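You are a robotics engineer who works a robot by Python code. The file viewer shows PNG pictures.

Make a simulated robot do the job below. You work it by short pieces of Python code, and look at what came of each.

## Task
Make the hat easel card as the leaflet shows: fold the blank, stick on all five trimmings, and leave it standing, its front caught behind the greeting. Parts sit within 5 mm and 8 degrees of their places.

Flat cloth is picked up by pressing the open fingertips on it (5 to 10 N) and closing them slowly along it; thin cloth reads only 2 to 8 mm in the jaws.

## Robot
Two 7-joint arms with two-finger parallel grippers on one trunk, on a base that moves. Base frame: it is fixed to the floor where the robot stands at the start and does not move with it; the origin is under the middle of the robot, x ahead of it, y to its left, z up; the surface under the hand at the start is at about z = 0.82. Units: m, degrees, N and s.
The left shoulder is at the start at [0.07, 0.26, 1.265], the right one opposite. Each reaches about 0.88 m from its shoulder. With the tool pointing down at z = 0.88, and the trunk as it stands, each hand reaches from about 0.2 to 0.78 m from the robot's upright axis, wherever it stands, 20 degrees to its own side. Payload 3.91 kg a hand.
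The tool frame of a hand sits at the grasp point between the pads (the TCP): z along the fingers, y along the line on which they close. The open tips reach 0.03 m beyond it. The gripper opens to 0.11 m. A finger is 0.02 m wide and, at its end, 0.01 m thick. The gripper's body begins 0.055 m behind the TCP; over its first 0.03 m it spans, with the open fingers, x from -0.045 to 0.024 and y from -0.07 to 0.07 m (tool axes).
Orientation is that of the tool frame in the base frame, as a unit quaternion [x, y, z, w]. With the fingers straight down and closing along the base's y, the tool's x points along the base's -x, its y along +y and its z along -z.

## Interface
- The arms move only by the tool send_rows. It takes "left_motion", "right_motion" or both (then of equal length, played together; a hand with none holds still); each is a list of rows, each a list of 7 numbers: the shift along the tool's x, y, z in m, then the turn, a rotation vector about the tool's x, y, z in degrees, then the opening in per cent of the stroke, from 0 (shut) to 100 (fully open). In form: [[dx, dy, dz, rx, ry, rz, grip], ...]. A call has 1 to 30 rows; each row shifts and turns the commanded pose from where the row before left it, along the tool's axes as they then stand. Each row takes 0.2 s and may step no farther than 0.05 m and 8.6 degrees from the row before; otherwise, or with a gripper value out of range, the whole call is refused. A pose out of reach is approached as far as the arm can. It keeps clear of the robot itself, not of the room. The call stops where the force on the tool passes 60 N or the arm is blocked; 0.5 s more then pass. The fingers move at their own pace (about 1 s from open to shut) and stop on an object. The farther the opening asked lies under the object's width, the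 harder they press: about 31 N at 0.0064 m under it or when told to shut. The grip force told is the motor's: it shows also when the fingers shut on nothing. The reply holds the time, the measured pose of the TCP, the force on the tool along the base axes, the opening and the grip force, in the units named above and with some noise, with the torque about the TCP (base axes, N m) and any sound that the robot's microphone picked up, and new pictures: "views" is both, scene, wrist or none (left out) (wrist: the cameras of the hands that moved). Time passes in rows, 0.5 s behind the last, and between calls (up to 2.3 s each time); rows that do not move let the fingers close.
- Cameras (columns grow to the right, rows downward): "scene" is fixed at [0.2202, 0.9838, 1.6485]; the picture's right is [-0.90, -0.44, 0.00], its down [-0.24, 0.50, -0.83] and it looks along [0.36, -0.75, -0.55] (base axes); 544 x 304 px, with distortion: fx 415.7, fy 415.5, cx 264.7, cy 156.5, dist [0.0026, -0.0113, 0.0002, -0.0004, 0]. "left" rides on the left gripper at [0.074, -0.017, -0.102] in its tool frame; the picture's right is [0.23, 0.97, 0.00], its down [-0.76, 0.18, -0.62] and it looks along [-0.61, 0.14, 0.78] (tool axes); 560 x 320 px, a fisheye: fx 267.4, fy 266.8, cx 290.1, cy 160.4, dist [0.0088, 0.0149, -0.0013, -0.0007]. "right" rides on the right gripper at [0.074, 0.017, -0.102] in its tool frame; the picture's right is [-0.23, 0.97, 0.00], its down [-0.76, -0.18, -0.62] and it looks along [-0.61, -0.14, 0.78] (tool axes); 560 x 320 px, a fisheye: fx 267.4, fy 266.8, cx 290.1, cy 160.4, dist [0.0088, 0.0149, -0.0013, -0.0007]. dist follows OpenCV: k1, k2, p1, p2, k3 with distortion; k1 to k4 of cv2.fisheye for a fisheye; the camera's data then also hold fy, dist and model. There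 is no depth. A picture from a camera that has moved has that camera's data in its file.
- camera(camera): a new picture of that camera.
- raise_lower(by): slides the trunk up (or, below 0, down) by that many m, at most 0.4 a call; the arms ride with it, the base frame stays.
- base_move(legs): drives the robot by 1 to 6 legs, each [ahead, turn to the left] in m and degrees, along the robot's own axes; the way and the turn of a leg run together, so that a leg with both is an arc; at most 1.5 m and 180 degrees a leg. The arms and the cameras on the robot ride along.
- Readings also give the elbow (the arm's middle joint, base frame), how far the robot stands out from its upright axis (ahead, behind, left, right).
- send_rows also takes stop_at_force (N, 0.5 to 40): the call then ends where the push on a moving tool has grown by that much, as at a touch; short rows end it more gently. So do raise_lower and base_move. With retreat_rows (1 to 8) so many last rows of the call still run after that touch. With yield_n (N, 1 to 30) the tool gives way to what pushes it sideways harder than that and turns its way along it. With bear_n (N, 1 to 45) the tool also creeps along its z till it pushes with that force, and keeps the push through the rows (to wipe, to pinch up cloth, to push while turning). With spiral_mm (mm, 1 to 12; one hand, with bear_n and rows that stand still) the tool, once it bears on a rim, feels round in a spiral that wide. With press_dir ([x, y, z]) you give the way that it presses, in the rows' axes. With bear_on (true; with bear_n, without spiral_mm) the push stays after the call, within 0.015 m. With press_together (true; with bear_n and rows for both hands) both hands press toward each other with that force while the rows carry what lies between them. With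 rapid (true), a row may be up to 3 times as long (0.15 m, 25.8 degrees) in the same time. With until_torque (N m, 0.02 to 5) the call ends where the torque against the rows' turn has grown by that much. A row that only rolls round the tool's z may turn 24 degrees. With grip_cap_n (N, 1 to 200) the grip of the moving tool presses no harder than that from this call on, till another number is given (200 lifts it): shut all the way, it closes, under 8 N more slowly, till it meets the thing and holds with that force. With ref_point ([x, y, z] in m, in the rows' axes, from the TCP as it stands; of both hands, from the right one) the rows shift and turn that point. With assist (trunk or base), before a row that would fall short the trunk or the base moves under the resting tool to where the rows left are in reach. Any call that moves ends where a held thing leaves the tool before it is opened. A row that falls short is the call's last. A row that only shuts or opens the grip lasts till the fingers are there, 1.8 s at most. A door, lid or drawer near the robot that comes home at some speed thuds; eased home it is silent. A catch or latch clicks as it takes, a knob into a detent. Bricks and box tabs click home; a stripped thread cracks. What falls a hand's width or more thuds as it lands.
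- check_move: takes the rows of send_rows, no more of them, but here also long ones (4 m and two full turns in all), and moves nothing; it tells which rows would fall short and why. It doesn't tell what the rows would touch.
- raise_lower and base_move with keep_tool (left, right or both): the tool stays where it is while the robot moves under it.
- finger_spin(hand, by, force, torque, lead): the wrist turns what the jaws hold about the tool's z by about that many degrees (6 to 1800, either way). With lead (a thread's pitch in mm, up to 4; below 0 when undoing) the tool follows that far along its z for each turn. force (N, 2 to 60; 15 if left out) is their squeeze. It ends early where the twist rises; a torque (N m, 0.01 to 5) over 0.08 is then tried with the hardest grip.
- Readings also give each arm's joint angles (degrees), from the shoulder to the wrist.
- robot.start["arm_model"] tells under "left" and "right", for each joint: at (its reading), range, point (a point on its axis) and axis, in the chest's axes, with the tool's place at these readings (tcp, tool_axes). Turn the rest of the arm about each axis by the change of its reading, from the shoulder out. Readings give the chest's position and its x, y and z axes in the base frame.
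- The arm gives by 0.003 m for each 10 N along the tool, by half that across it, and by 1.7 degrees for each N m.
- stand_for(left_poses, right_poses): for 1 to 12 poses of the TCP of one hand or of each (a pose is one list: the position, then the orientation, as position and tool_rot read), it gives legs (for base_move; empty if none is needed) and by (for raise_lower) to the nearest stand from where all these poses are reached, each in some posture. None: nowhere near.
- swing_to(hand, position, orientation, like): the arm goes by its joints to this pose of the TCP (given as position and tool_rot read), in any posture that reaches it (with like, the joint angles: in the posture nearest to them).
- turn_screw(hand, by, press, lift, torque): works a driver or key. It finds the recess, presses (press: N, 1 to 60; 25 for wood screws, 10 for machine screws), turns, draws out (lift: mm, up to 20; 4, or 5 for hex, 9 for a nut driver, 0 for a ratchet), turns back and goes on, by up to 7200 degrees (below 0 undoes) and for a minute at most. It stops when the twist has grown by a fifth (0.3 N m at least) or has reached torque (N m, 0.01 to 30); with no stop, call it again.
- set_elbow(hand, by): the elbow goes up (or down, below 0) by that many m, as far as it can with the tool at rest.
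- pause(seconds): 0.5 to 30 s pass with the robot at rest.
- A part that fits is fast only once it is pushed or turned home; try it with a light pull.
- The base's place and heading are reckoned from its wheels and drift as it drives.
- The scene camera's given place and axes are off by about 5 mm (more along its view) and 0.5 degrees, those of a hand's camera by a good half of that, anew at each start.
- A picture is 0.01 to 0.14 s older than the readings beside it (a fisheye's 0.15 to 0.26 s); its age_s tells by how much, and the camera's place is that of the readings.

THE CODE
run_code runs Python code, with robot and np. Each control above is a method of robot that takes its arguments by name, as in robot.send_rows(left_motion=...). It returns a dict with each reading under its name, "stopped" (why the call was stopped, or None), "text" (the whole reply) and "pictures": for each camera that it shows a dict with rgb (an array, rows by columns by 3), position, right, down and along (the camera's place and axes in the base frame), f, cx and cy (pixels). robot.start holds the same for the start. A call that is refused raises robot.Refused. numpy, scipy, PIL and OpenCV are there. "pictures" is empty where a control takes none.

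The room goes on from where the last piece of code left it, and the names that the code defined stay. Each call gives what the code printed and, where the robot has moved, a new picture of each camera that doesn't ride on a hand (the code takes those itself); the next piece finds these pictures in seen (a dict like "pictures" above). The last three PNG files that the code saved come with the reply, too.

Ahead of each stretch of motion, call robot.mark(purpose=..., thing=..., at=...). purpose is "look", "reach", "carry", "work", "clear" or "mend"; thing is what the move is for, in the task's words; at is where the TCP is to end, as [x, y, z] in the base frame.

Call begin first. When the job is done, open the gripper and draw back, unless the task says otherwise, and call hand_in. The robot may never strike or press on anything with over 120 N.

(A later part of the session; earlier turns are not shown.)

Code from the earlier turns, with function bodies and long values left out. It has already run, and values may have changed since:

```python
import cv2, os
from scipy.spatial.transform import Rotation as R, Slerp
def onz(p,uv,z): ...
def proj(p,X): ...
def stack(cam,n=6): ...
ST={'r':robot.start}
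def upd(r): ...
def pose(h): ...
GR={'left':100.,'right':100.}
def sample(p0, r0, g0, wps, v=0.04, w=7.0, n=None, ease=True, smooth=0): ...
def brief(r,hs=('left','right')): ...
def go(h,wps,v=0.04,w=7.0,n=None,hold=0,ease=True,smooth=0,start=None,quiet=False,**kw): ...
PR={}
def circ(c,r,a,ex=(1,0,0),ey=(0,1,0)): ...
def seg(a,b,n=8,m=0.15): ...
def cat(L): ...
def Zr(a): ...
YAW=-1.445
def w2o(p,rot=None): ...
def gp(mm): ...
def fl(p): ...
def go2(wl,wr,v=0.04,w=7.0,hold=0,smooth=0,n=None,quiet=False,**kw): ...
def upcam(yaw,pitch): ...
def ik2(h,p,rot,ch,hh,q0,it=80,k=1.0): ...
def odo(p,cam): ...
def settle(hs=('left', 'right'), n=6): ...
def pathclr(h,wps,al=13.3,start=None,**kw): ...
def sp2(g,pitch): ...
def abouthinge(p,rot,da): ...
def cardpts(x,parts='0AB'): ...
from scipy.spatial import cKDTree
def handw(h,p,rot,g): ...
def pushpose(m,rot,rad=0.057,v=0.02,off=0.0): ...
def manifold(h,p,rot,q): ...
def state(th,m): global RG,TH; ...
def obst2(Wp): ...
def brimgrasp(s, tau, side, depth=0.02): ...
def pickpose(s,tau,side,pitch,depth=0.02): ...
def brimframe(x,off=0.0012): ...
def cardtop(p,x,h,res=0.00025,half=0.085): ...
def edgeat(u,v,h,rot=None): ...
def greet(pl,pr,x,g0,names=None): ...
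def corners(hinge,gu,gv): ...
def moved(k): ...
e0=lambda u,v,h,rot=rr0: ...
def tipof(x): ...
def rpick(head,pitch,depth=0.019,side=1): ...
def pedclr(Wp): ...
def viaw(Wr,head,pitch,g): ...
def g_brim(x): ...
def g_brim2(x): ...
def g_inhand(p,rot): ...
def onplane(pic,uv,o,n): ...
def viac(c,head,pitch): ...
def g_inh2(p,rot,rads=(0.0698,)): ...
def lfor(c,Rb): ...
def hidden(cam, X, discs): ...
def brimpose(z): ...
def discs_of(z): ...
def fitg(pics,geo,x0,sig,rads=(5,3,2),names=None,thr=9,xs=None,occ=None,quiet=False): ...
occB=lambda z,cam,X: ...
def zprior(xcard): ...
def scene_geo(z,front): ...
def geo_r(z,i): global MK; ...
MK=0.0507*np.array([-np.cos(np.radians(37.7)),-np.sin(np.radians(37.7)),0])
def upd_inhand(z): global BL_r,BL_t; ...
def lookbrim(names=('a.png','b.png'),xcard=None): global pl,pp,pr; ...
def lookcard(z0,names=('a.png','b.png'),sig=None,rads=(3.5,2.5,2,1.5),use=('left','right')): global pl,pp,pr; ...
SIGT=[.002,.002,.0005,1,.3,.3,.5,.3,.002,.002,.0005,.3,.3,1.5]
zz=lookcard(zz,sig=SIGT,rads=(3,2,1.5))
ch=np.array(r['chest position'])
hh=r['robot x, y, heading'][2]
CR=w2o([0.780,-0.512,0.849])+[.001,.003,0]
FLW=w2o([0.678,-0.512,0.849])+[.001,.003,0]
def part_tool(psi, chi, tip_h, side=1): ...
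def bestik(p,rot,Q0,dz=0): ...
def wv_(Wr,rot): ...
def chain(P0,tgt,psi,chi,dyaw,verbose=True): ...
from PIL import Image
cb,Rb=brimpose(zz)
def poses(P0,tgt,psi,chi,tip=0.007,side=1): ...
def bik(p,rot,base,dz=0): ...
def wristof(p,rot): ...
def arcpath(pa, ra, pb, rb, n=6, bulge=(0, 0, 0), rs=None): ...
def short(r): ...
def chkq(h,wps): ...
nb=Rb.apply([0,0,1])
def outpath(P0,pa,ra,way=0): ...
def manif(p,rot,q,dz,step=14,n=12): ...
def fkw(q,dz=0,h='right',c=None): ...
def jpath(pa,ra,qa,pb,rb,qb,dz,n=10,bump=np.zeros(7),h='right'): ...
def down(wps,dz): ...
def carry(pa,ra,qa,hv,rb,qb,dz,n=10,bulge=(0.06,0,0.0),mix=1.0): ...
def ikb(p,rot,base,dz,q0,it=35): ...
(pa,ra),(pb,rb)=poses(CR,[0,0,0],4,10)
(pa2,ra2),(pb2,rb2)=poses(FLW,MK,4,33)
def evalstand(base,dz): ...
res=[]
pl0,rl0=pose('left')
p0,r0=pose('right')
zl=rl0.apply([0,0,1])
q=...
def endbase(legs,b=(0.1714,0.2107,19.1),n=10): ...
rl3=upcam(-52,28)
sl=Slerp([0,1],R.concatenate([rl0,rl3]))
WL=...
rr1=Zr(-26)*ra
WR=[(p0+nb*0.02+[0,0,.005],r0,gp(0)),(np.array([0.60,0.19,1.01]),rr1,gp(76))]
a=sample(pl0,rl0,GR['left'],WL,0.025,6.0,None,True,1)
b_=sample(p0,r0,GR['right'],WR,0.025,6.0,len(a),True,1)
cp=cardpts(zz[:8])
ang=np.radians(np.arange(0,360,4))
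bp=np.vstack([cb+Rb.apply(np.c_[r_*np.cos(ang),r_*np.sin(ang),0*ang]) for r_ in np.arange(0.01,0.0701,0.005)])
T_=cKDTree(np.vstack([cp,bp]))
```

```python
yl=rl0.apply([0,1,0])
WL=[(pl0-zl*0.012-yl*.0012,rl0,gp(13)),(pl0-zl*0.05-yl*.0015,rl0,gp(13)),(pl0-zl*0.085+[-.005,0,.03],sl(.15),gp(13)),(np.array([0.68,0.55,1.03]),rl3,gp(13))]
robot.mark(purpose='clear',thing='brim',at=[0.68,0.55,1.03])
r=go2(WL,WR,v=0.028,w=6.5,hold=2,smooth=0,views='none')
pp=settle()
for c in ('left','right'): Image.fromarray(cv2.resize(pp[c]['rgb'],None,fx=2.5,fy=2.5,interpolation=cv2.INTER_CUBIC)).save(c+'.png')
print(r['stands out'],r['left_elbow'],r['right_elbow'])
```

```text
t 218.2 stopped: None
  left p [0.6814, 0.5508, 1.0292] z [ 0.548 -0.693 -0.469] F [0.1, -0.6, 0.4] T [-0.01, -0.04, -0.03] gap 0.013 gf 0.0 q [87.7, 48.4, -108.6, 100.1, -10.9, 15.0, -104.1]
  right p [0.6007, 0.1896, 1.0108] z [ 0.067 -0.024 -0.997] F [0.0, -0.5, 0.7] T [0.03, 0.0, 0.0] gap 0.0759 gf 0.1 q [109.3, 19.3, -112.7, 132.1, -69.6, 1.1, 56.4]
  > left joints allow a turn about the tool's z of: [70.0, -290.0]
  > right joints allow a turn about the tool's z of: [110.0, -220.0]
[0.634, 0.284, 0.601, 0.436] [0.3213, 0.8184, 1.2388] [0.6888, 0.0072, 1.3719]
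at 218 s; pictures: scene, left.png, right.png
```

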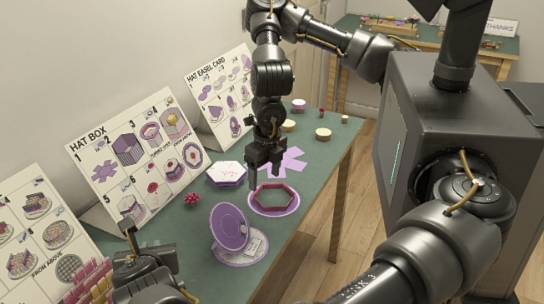

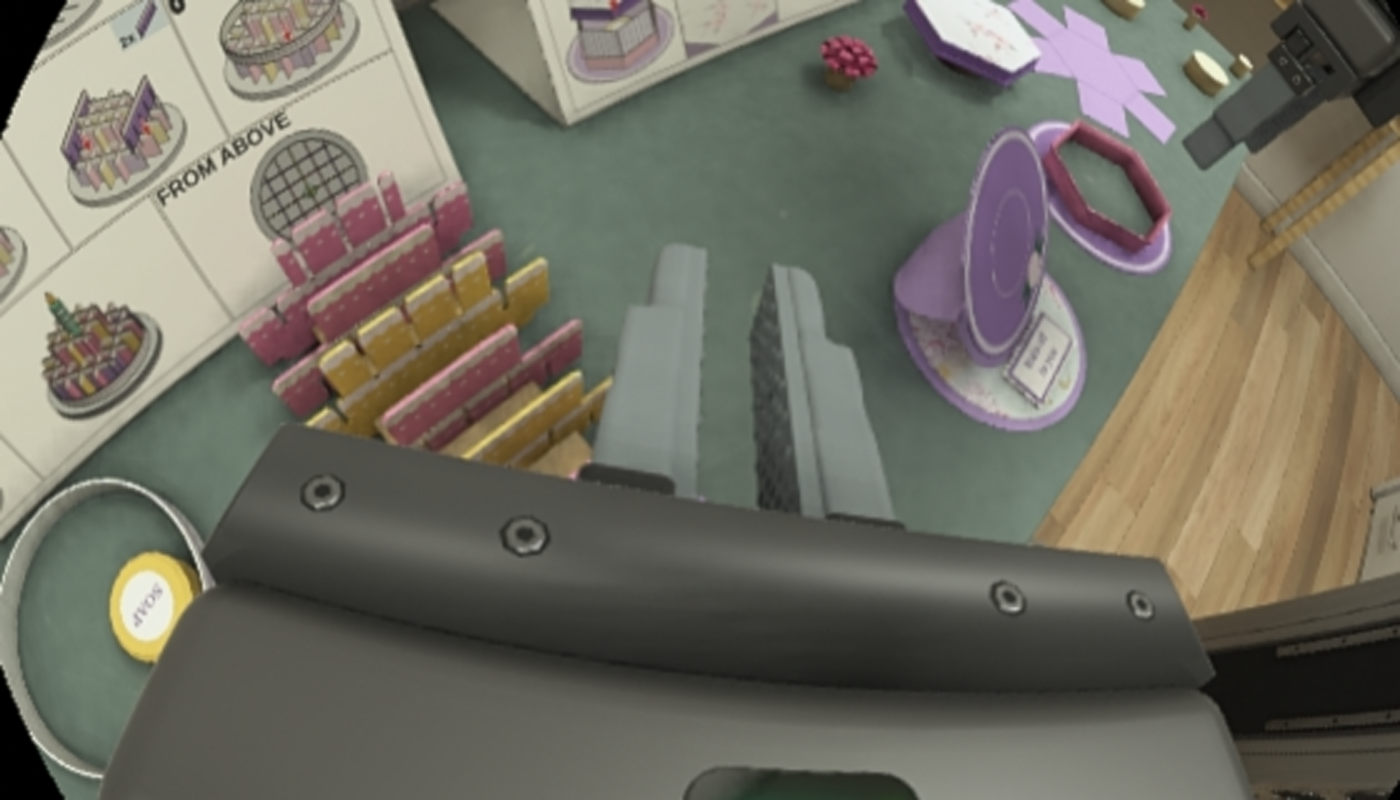

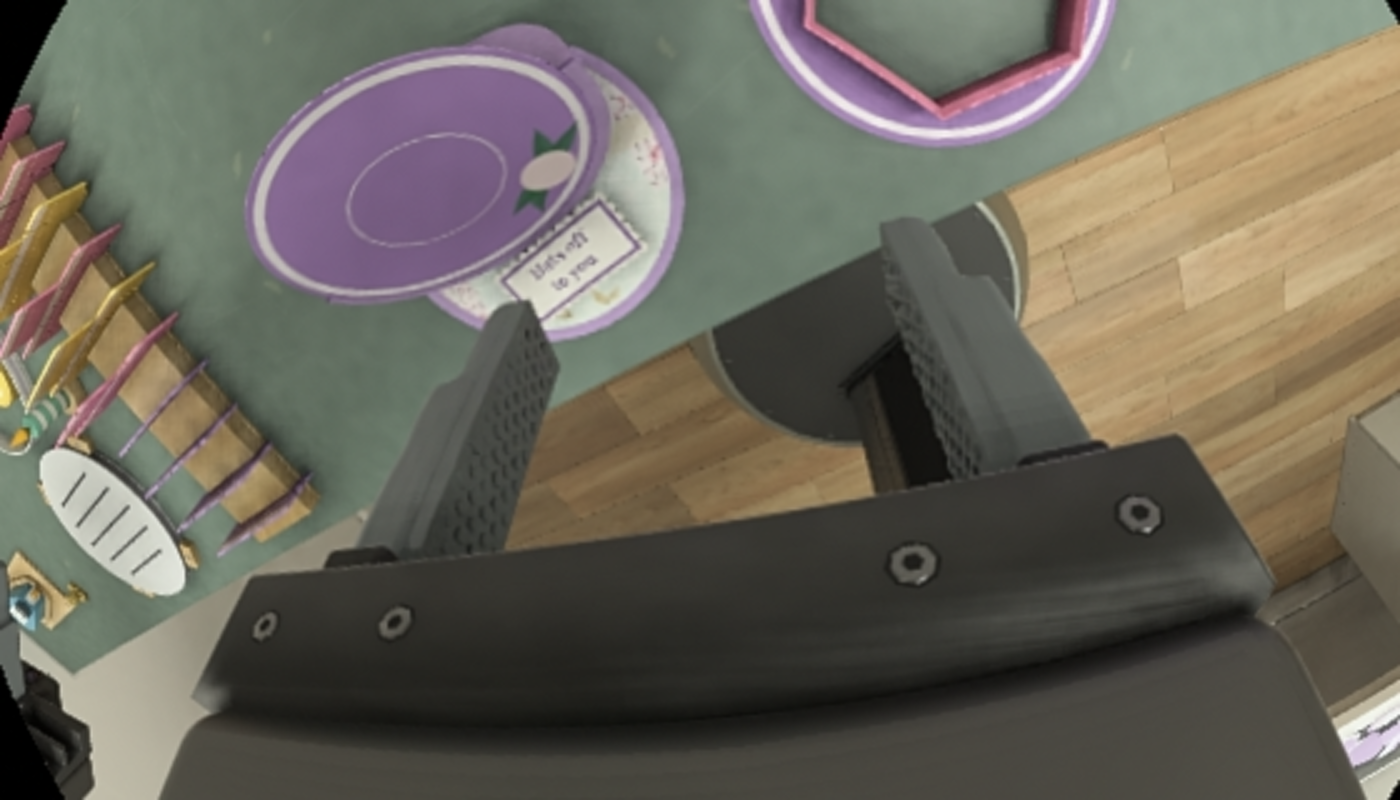

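```python
pl,pr=odo(pp['left'],'left'),odo(pp['right'],'right')
for uv in ((1335,540),(1400,590),(1270,590),(1000,195),(700,345),(800,440)): print(uv,onz(pr,np.array(uv)/2.5,0.0).round(2))
for uv in ((1375,600),(1400,500),(1245,185),(1400,360)): print('L',uv,onz(pl,np.array(uv)/2.5,0.0).round(2))
z_pre=lookcard(zz,sig=SIGT,rads=(2.5,2,1.5))
sc_pre=stack('scene',6)
```

```text
(1335, 540) [-1.56 -0.97  0.  ]
(1400, 590) [-2.35 -1.49  0.  ]
(1270, 590) [-1.65 -0.69  0.  ]
(1000, 195) [ 0.14 -0.1   0.  ]
(700, 345) [0.14 0.53 0.  ]
(800, 440) [-0.16  0.47  0.  ]
L (1375, 600) [-1.1  -1.06  0.  ]
L (1400, 500) [-1.16 -1.59  0.  ]
L (1245, 185) [ 0.09 -2.23  0.  ]
L (1400, 360) [-1.07 -2.41  0.  ]
fit left n 481 med 0.28 shift [-0.3  0.3  1.8]
fit right n 457 med 0.13 shift [ 0.  -0.4  0. ]
[  0.6283   0.2829   0.8202   5.6981   0.4661   0.1854 125.7098 102.8517] [-20.4   0.    1.5] brim [ 1.  -0.4  1.9] [ 0.2 -0.6  0.3]
at 218 s; pictures: a.png, b.png
```

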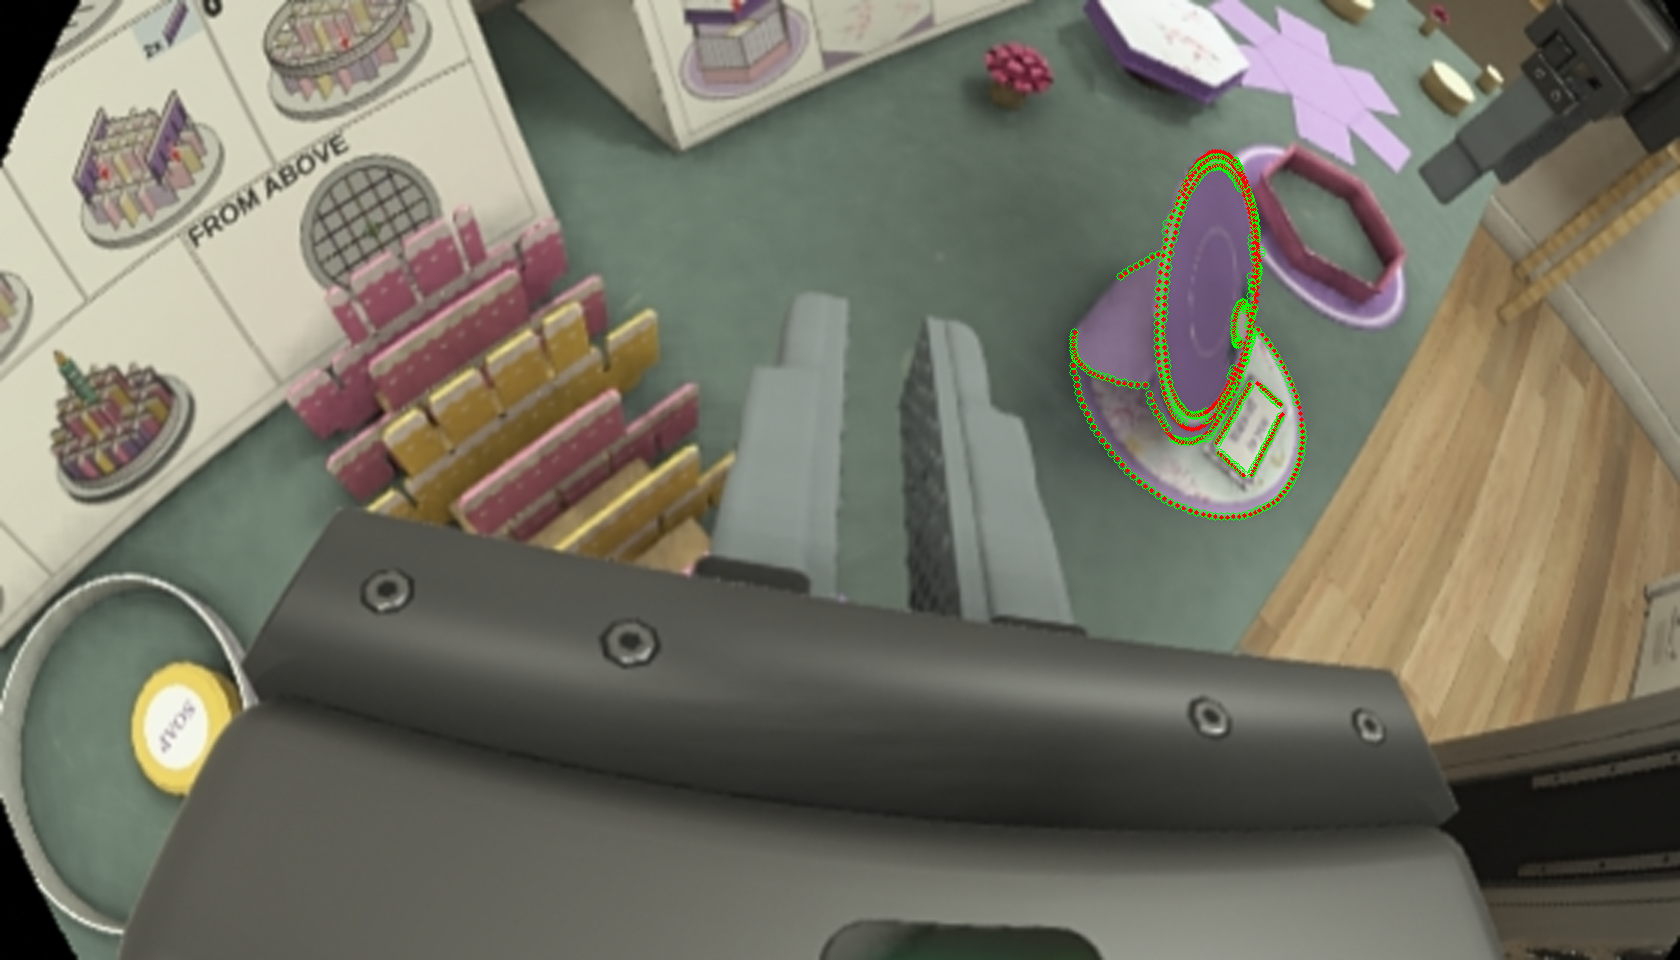

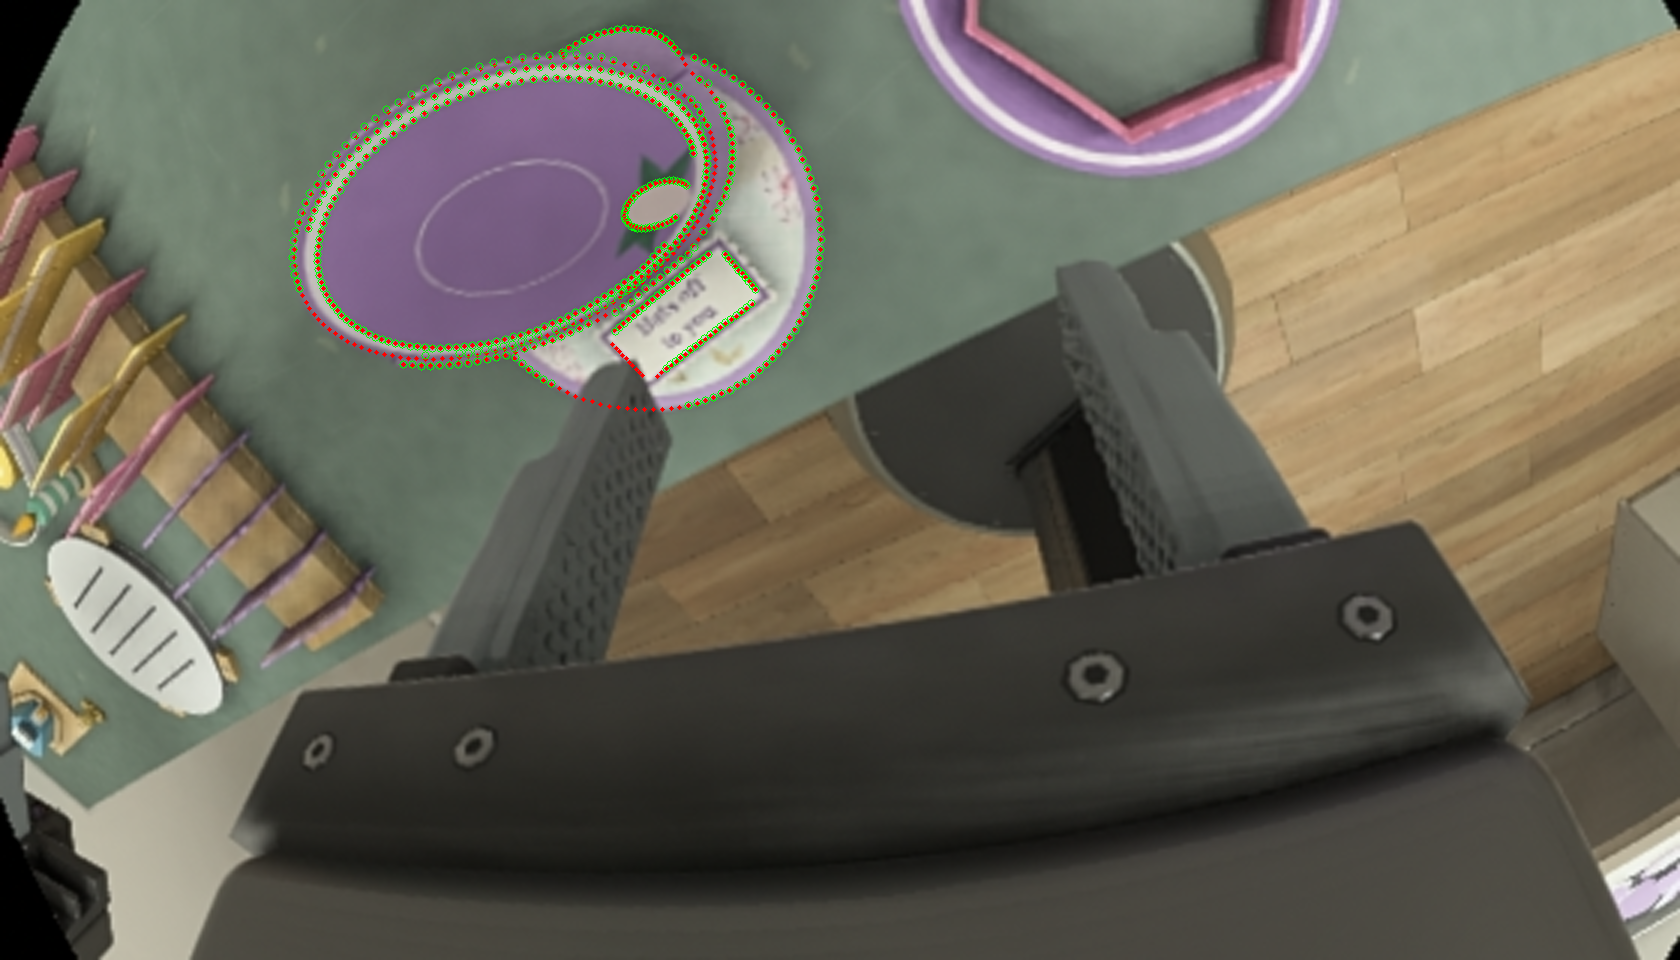

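```python
legs=[[-0.03,55],[-0.36,-29]]; e=endbase(legs)[-1]; print(e)
pe=np.array([e[0],e[1],0])+Zr(e[2]-19.1).apply(pose('right')[0]-[0.1714,0.2107,0])
robot.mark(purpose='reach',thing='crown',at=fl(pe.round(3)))
r=upd(robot.base_move(legs=legs)); brief(r); print(r['robot x, y, heading'],r['chest position'])
ch=np.array(r['chest position']); hh=r['robot x, y, heading'][2]
pp=settle()
for c in ('left','right'): Image.fromarray(cv2.resize(pp[c]['rgb'],None,fx=2.5,fy=2.5,interpolation=cv2.INTER_CUBIC)).save(c+'.png')
```

```text
[-0.02869095 -0.11751188 45.1       ]
t 223.1 stopped: None
  left p [0.2772, 0.4139, 1.0283] z [ 0.798 -0.379 -0.468] F [-0.3, 0.2, -0.5] T [0.0, -0.02, -0.02] gap 0.013 gf 0.1 q [87.7, 48.4, -108.5, 100.1, -11.0, 15.0, -104.1]
  right p [0.3679, 0.0552, 1.0097] z [ 0.068  0.005 -0.998] F [-0.2, 0.2, -0.5] T [-0.01, 0.01, 0.02] gap 0.0759 gf 0.0 q [109.3, 19.4, -112.6, 132.1, -69.7, 1.1, 56.3]
[-0.026, -0.12, 45.7] [-0.0245, -0.1174, 1.2596]
at 223 s; pictures: scene, left.png, right.png
```

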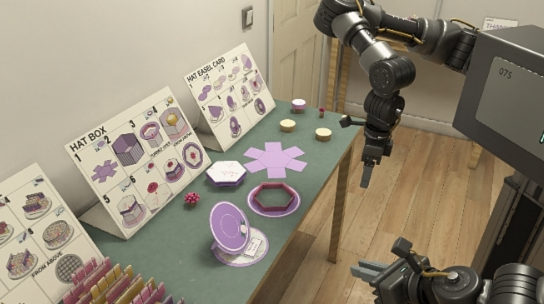

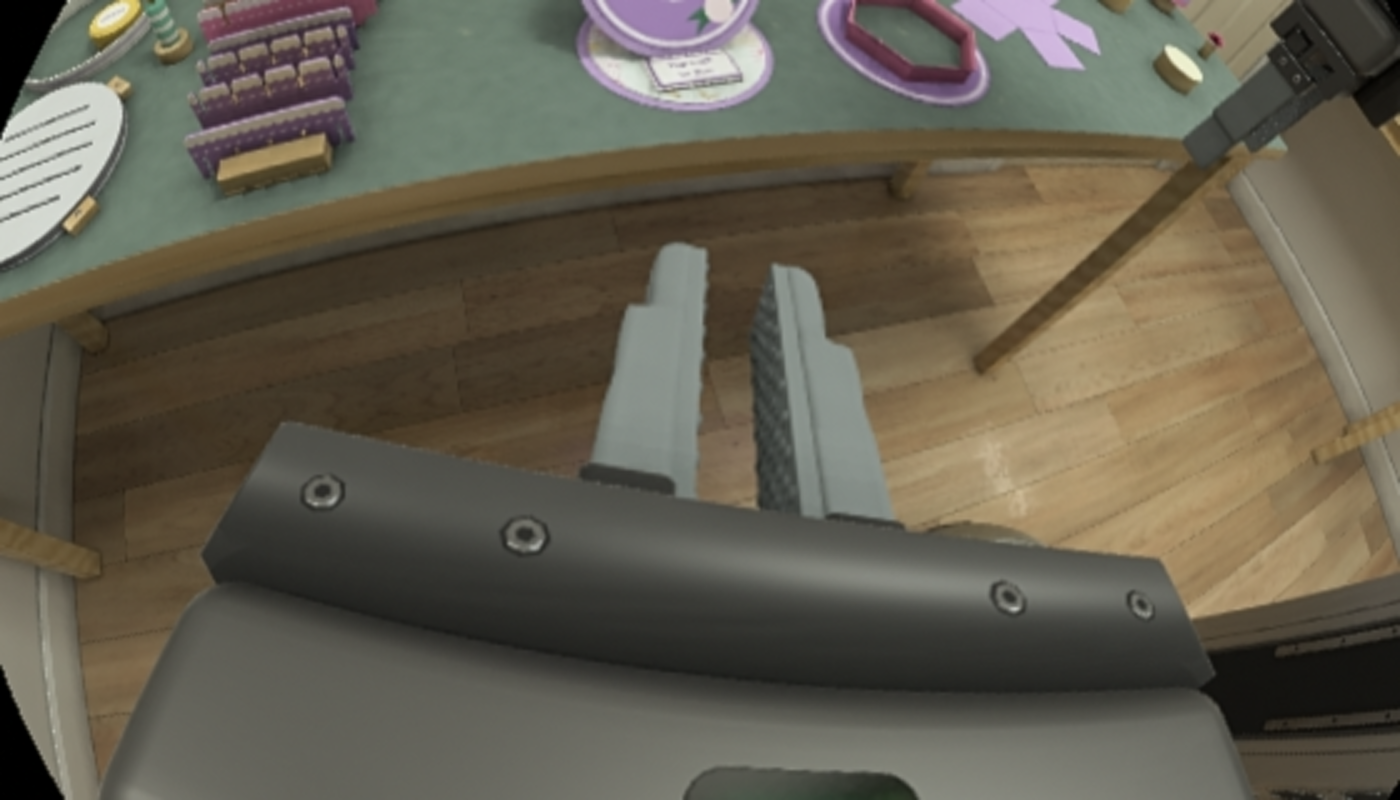

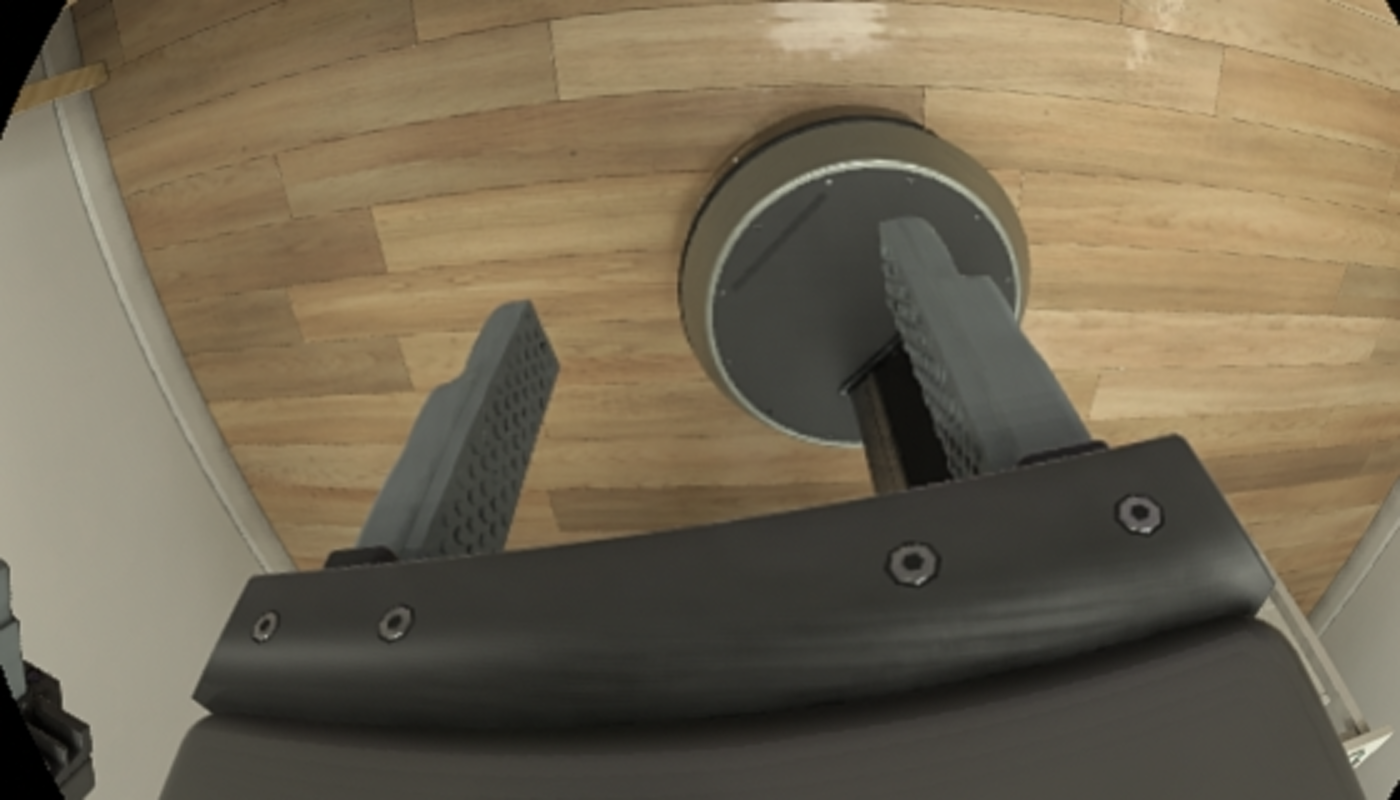

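```python
pl,pr=odo(pp['left'],'left'),odo(pp['right'],'right')
ringc=w2o([0.631,0.067,0.8200]); e0=w2o([0.5196,0,0.8187]); ed=Zr(-1.4317+0.043).apply([0,1,0])
Xc,Tc=scene_geo(z_pre,True); hid=occB(z_pre,pl['position'],Xc)
Xr,Tr=circ(ringc,0.084,np.arange(100,260,3.))
Xs,Ts=cat([(Xc[~hid],Tc[~hid]),(Xr,Tr),seg(e0-ed*0.45,e0+ed*0.6,60,0)])
O4=np.array([0.63,0.28,0])
def drift(x,X): return Zr(x[2]).apply(X-O4)+O4+[x[0],x[1],0]
xd=fitg([(pl,'left')],lambda x,i:(drift(x,Xs),Ts),[0,0,0],[0.01,0.01,1],rads=(7,5,3,2,1.5),names=['a.png'])
print(xd)
```

```text
fit left n 368 med 0.28 shift [-0.1 -0.1  2.1]
[0.00520432 0.00535964 0.7069582 ]
at 223 s; pictures: a.png
```

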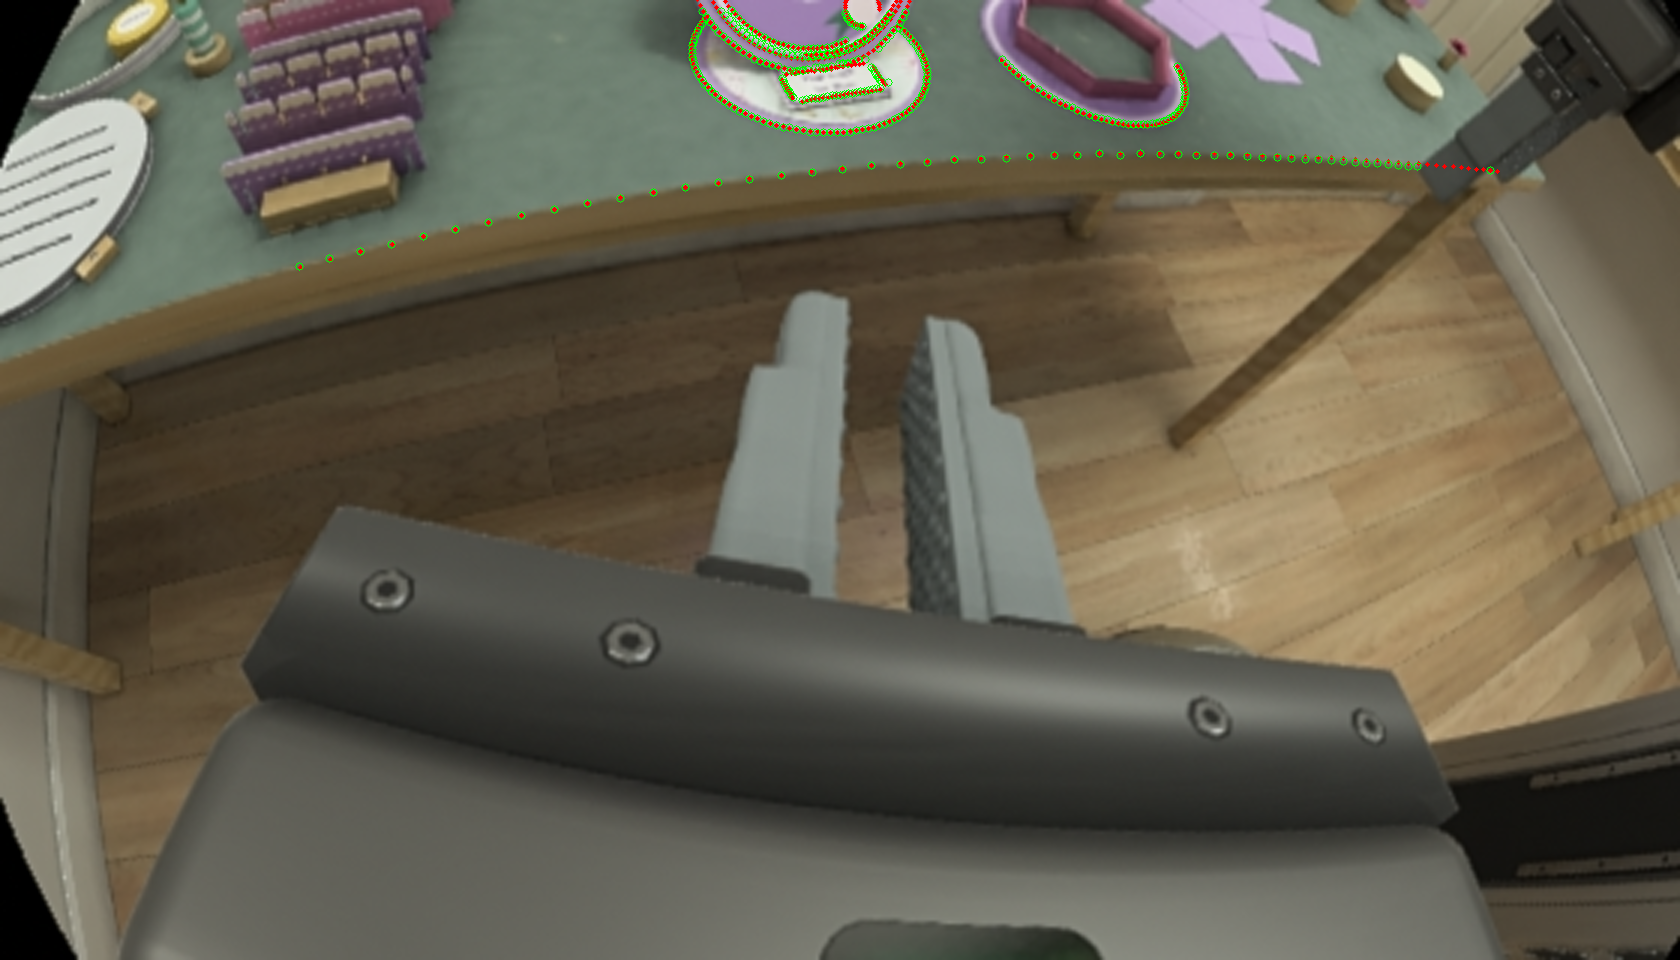

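```python
CR3,FLW3=CR.copy(),FLW.copy()
CR=drift(xd,CR3); FLW=drift(xd,FLW3); YAW4=YAW+0.043+xd[2]; print(CR,FLW,YAW4)
zz=z_pre.copy(); zz[:3]=drift(xd,zz[:3]); zz[3]+=xd[2]; cb,Rb=brimpose(zz); nb=Rb.apply([0,0,1]); print(cb,nb)
def poses(P0,tgt,psi,chi,tip=0.007,side=1):
    g,gr=part_tool(psi,chi,tip,side); return (P0+Zr(YAW4).apply(g),Zr(YAW4)*gr),(cb+Rb.apply(np.array(tgt)+g),Rb*gr)
p0,r0=pose('right')
def line(pa,ra,pb,rb,n=6,bulge=(0,0,0)):
    sl=Slerp([0,1],R.concatenate([ra,rb])); return [(pa+(pb-pa)*t+4*t*(1-t)*np.array(bulge),sl(t),None) for t in np.linspace(0,1,n+1)[1:]]
for psi,chi in ((4,10),(8,0),(8,10),(12,0),(12,10)):
    (pa,ra),(pb,rb)=poses(CR,[0,0,0],psi,chi)
    qa=ik2('right',pa,ra,ch,hh,[70,69,-111,40,-35,30,-85]); qb=ik2('right',pb+nb*.035,rb,ch,hh,[50,10,-80,60,0,-80,-95]); res=[]
    out=line(p0,r0,pa+[0,0,.055],ra,5,(0.06,0.03,0.01))+[(pa,ra,None)]
    for bul in ((0.0,0,0.02),(0.04,0,0.02),(0.04,0,0.0),(-0.03,0,0.02)):
        back=[(pa+[-.005,0,.05],ra,None)]+line(pa+[-.005,0,.05],ra,pb+nb*.035,rb,8,bul)+[(pb,rb,None)]
        t=chkq('right',out+back)['text']; res.append('ok' if 'every' in t else t[t.find('(')+1:t.find('(')+60])
    print(psi,chi,qa[:3],qb[:3],res)
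```

```text
[ 0.79282627 -0.50256374  0.849     ] [ 0.69083502 -0.50389947  0.849     ] -0.6950417966801299
[0.66223663 0.29094545 0.88134731] [-0.75611713 -0.09025546  0.64818272]
4 10 (array([  76.,   76., -119.,   31.,  -57.,   33.,  -86.]), 0.0, 27) (array([ 56.,  10., -67.,  67.,  -5., -88., -96.]), 0.0, 27) ['ok', 'ok', 'ok', 'ok']
8 0 (array([  72.,   82., -105.,   43.,  -56.,   20.,  -75.]), 0.0, 28) (array([ 58.,  10., -74.,  66.,   3., -89., -88.]), 0.0, 26) ['ok', 'ok', 'ok', 'ok']
8 10 (array([  72.,   82., -106.,   42.,  -55.,   22.,  -85.]), 0.0, 29) (array([ 58.,  11., -74.,  67.,  -1., -88., -94.]), 0.0, 27) ['ok', 'ok', 'ok', 'ok']
12 0 (array([ 65.,  87., -97.,  53., -51.,  14., -70.]), 0.0, 33) (array([ 59.,  10., -81.,  65.,   6., -89., -86.]), 0.0, 26) ['ok', 'ok', 'ok', 'ok']
12 10 (array([ 65.,  87., -98.,  51., -50.,  17., -81.]), 0.0, 34) (array([ 60.,  12., -81.,  68.,   2., -88., -92.]), 0.0, 27) ['ok', 'ok', 'ok', 'ok']
at 223 s; pictures: scene
```

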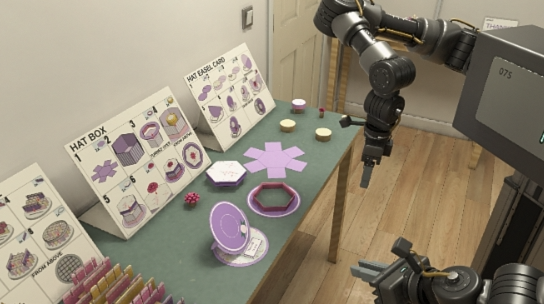

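```python
PSI,CHI=6,0
(pa,ra),(pb,rb)=poses(CR,[0,0,0],PSI,CHI)
out=line(p0,r0,pa+[0,0,.05],ra,8,(0.06,0.03,0.015))
print(min(min(pedclr(handw('right',p,rot,.076))) for p,rot,g in out),[min(obst2(handw('right',p,rot,.076)).values()) for p,rot,g in out])
robot.mark(purpose='reach',thing='crown',at=fl(pa.round(3)))
r=go('right',out,v=0.045,w=7,hold=2,views='none')
pp=settle(('right',),8); pr=odo(pp['right'],'right'); prC0=pr
Image.fromarray(cv2.resize(pr['rgb'],None,fx=3,fy=3,interpolation=cv2.INTER_CUBIC)).save('right.png')
print(proj(pr,np.array([CR+[0,0,.023],FLW+[0,0,.017]]))*3)
```

```text
31 [161, 135, 137, 138, 127, 115, 101, 85]
t 227.2 stopped: None
  right p [0.7859, -0.5038, 0.9358] z [ 0.104 -0.001 -0.995] F [0.0, -0.8, 0.5] T [0.02, 0.02, 0.0] gap 0.0759 gf 0.0 q [100.5, 83.1, -127.1, 43.5, -65.7, 18.8, -78.3]
  > right joints allow a turn about the tool's z of: [260.0, -90.0]
[[846.651923   276.84332017]
 [942.06528999 604.21551048]]
at 227 s; pictures: scene, right.png
```

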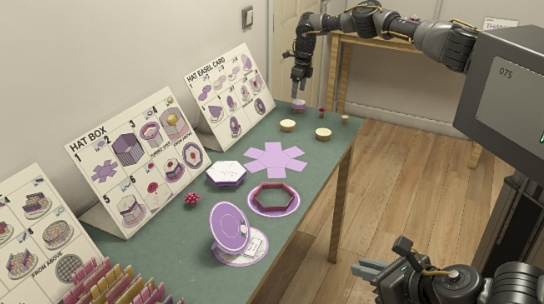

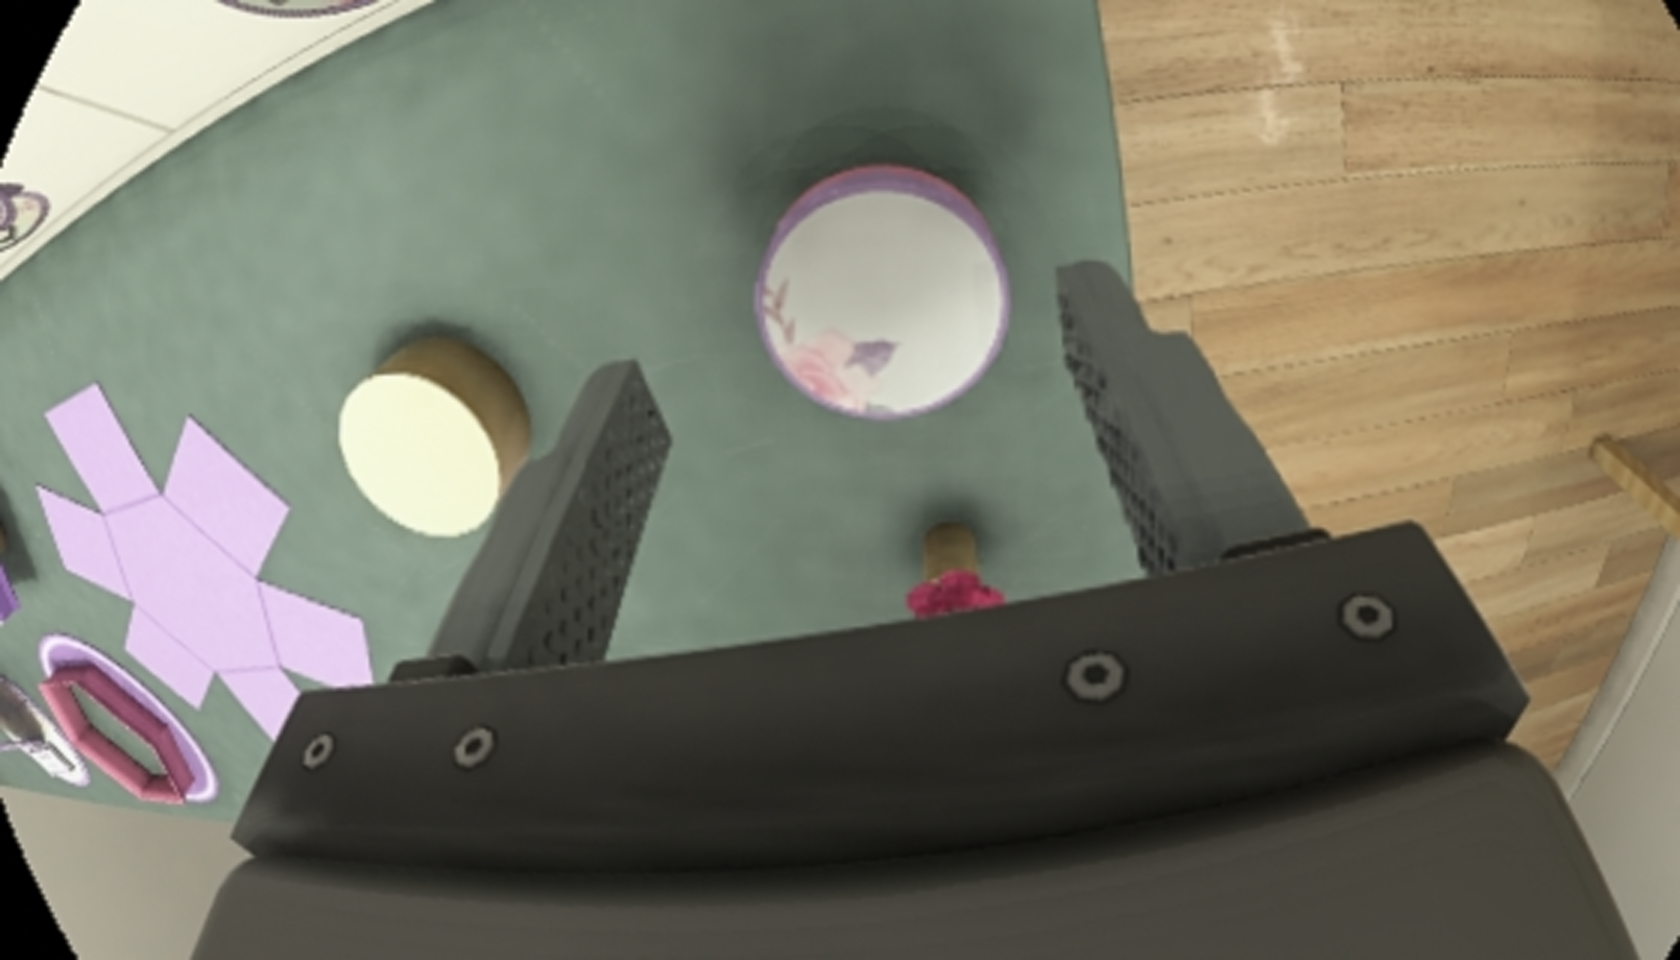

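```python
c0=onz(pr,np.array([882,303])/3,0.872); print(c0)
def g_crown(x,i=0):
    # centre xy, bottom z, height, r top, r white, r bottom
    c=np.array([x[0],x[1],x[2]])
    return cat([circ(c+[0,0,x[3]],x[4],np.arange(95,270,4.)),circ(c+[0,0,x[3]],x[5],np.arange(-60,110,4.)),circ(c+[0,0,x[3]],x[5],np.arange(200,300,4.)),circ(c,x[6],np.arange(-50,50,4.))])
xc=fitg([(pr,'right')],g_crown,[c0[0],c0[1],0.8488,0.023,0.0295,0.028,0.030],[.004,.004,.0003,.004,.002,.002,.0007],rads=(3,2,1.2,1),names=['a.png']); print(xc)
im=np.array(Image.open('a.png'))[130:460,700:1060]; raw=cv2.resize(pr['rgb'],None,fx=3,fy=3,interpolation=cv2.INTER_CUBIC)[130:460,700:1060]
Image.fromarray(cv2.resize(np.hstack([im,raw]),None,fx=2.2,fy=2.2,interpolation=cv2.INTER_CUBIC)).save('a.png')
pc=drift(xd,w2o([0.7867,-0.359,0.8488]))
xp=fitg([(pr,'right')],lambda x,i:circ([x[0],x[1],x[2]],x[3],np.arange(0,360,5.)),[pc[0],pc[1],0.8483,0.028],[.006,.006,.0005,.003],rads=(8,5,3,2),names=['b.png']); print(xp,pc)
```

```text
[ 0.78507718 -0.50862895  0.872     ]
fit right n 131 med 0.11 shift [ 0.1 -0.1  0.1]
[ 0.78272184 -0.50778211  0.84878747  0.01933313  0.02743902  0.02738427  0.02977311]
fit right n 5 med 0.04 shift [0. 0. 0.]
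[ 0.79476418 -0.35302572  0.84829415  0.02649789] [ 0.7965592  -0.35250123  0.8488    ]
at 227 s; pictures: a.png, b.png
```

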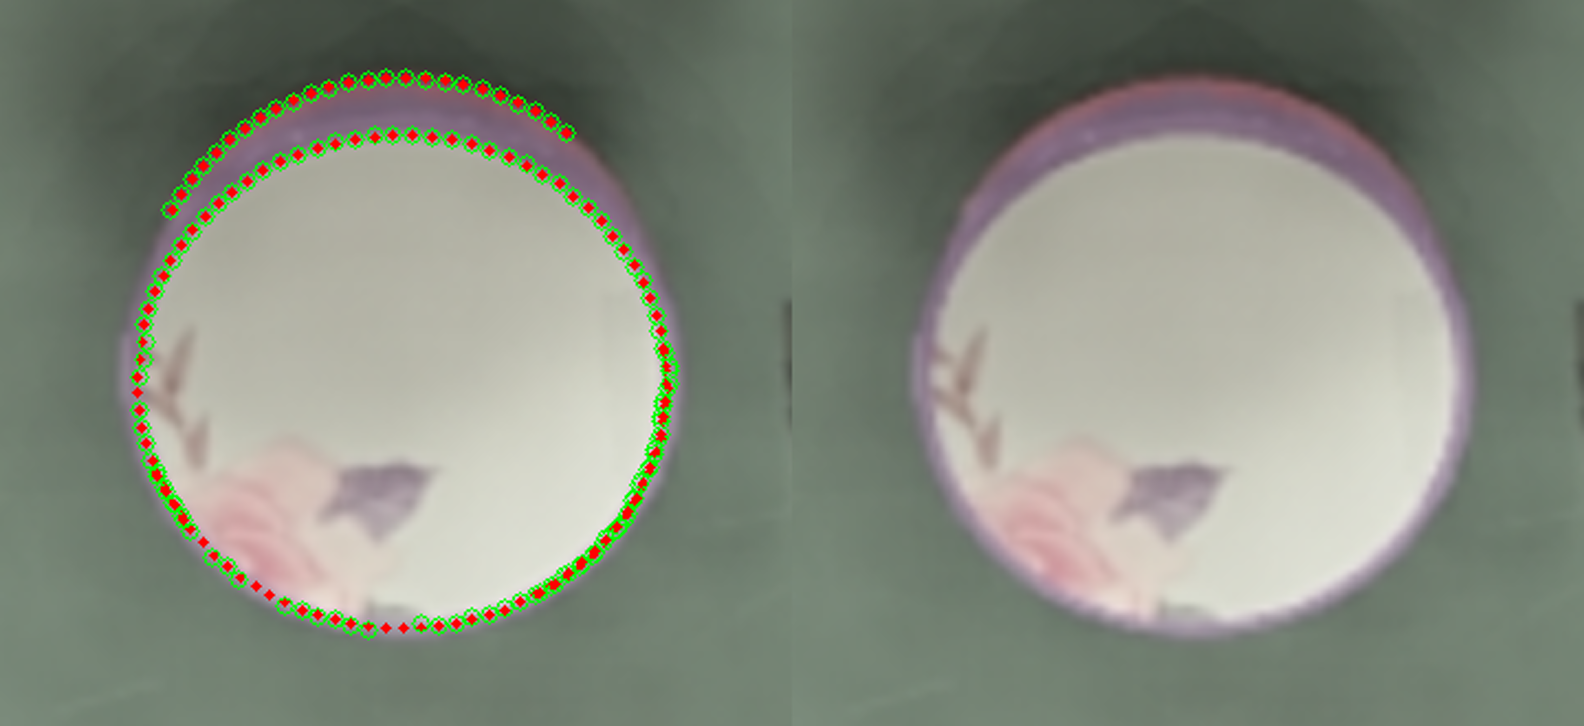

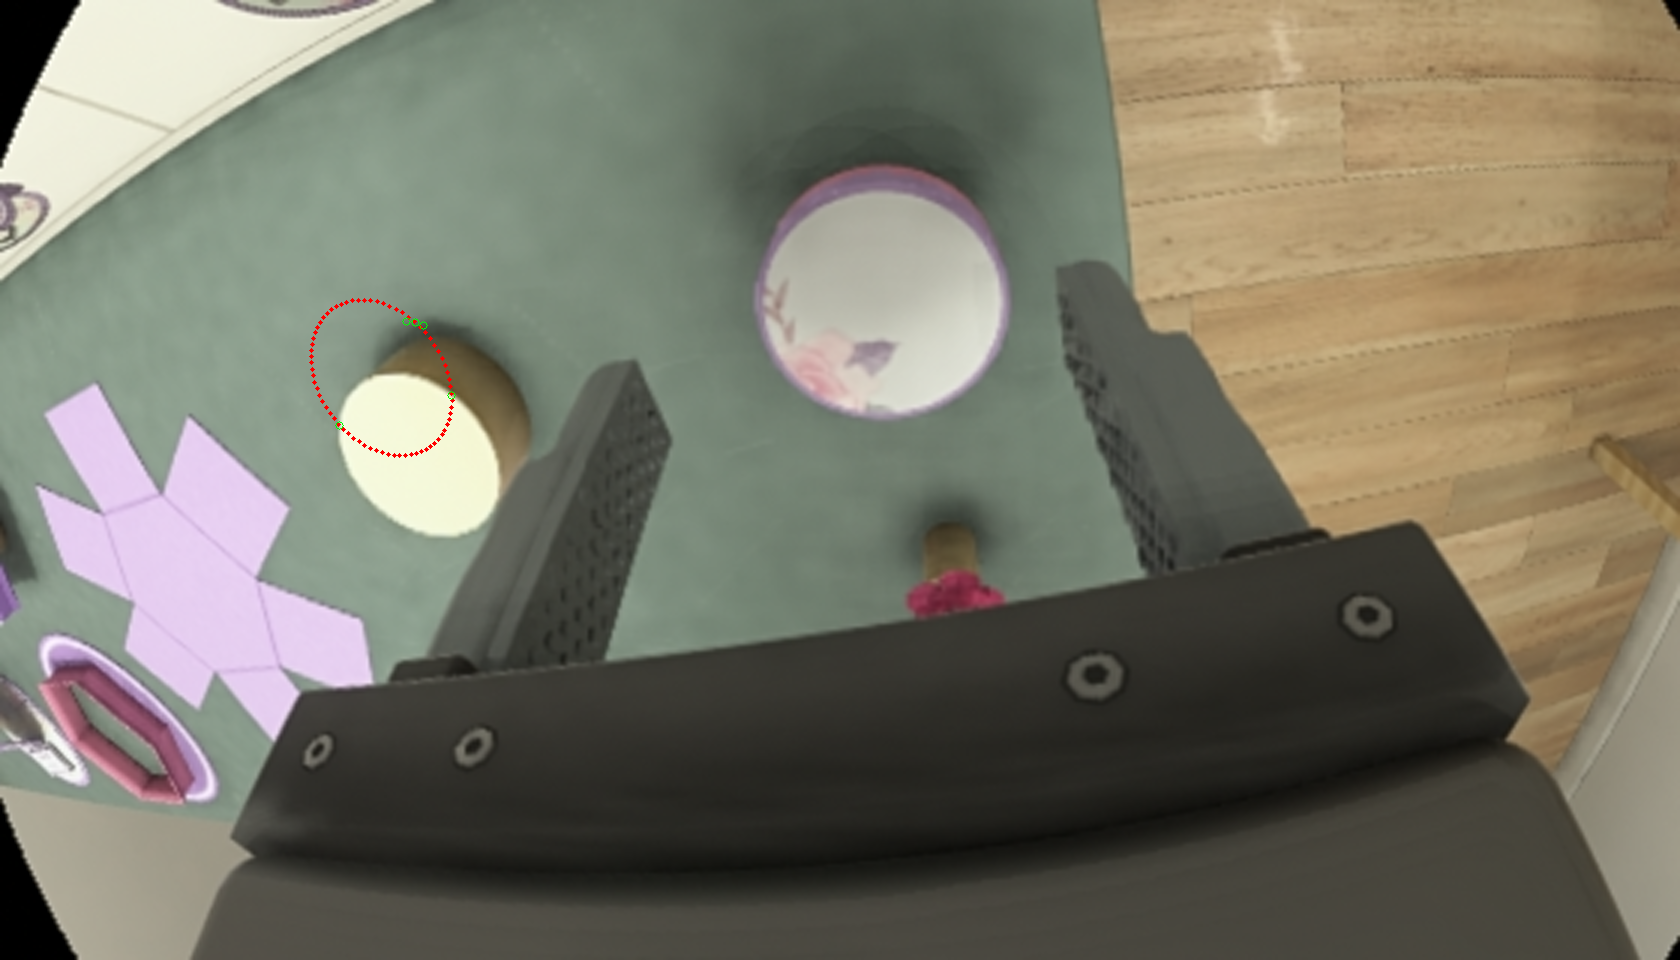

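```python
pc2=onz(pr,np.array([420,455])/3,0.8488)
def g_ped(x,i=0): return cat([circ([x[0],x[1],x[2]],x[3],np.arange(0,360,5.)),circ([x[0],x[1],0.8187],x[3],np.arange(-120,0,5.))])
xp=fitg([(pr,'right')],g_ped,[pc2[0],pc2[1],0.8483,0.029],[.004,.004,.003,.003],rads=(4,3,2),names=['b.png']); print(xp,pc)
# hex blank corners
hx=PR['hex']; hc=drift(xd,w2o([hx[0],hx[1],0.8192])); print('hex expected',hc,'px',proj(pr,hc[None])*3)
cs=np.array([[162,494],[104,514],[133,602],[217,673],[281,665],[257,580]])/3; H=onz(pr,cs,0.8192); print(H.round(4),H.mean(0))
print('edge', onz(pr,np.array([[1097,0],[1120,160],[1133,280]])/3,0.8187).round(4))
s0=robot.start['pictures']['scene']['rgb']; s1=stack('scene',6)['rgb']
Image.fromarray(cv2.resize(np.hstack([s0[85:165,255:365],sc_pre['rgb'][85:165,255:365],s1[85:165,255:365]]),None,fx=5,fy=5,interpolation=cv2.INTER_CUBIC)).save('a.png')
```

```text
fit right n 75 med 0.07 shift [ 0.1 -0.2 -0.2]
[ 0.76579237 -0.35093466  0.84682233  0.03046228] [ 0.7965592  -0.35250123  0.8488    ]
hex expected [ 0.73007227 -0.13435125  0.8192    ] px [[181.41965369 575.16205197]]
[[ 0.7738 -0.1635  0.8192]
 [ 0.7751 -0.1003  0.8192]
 [ 0.7212 -0.0669  0.8192]
 [ 0.6649 -0.098   0.8192]
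 [ 0.6657 -0.1626  0.8192]
 [ 0.718  -0.1928  0.8192]] [ 0.71979498 -0.13067627  0.8192    ]
edge [[ 0.8399 -0.5792  0.8187]
 [ 0.7948 -0.5782  0.8187]
 [ 0.7584 -0.5774  0.8187]]
at 227 s; pictures: b.png, a.png
```

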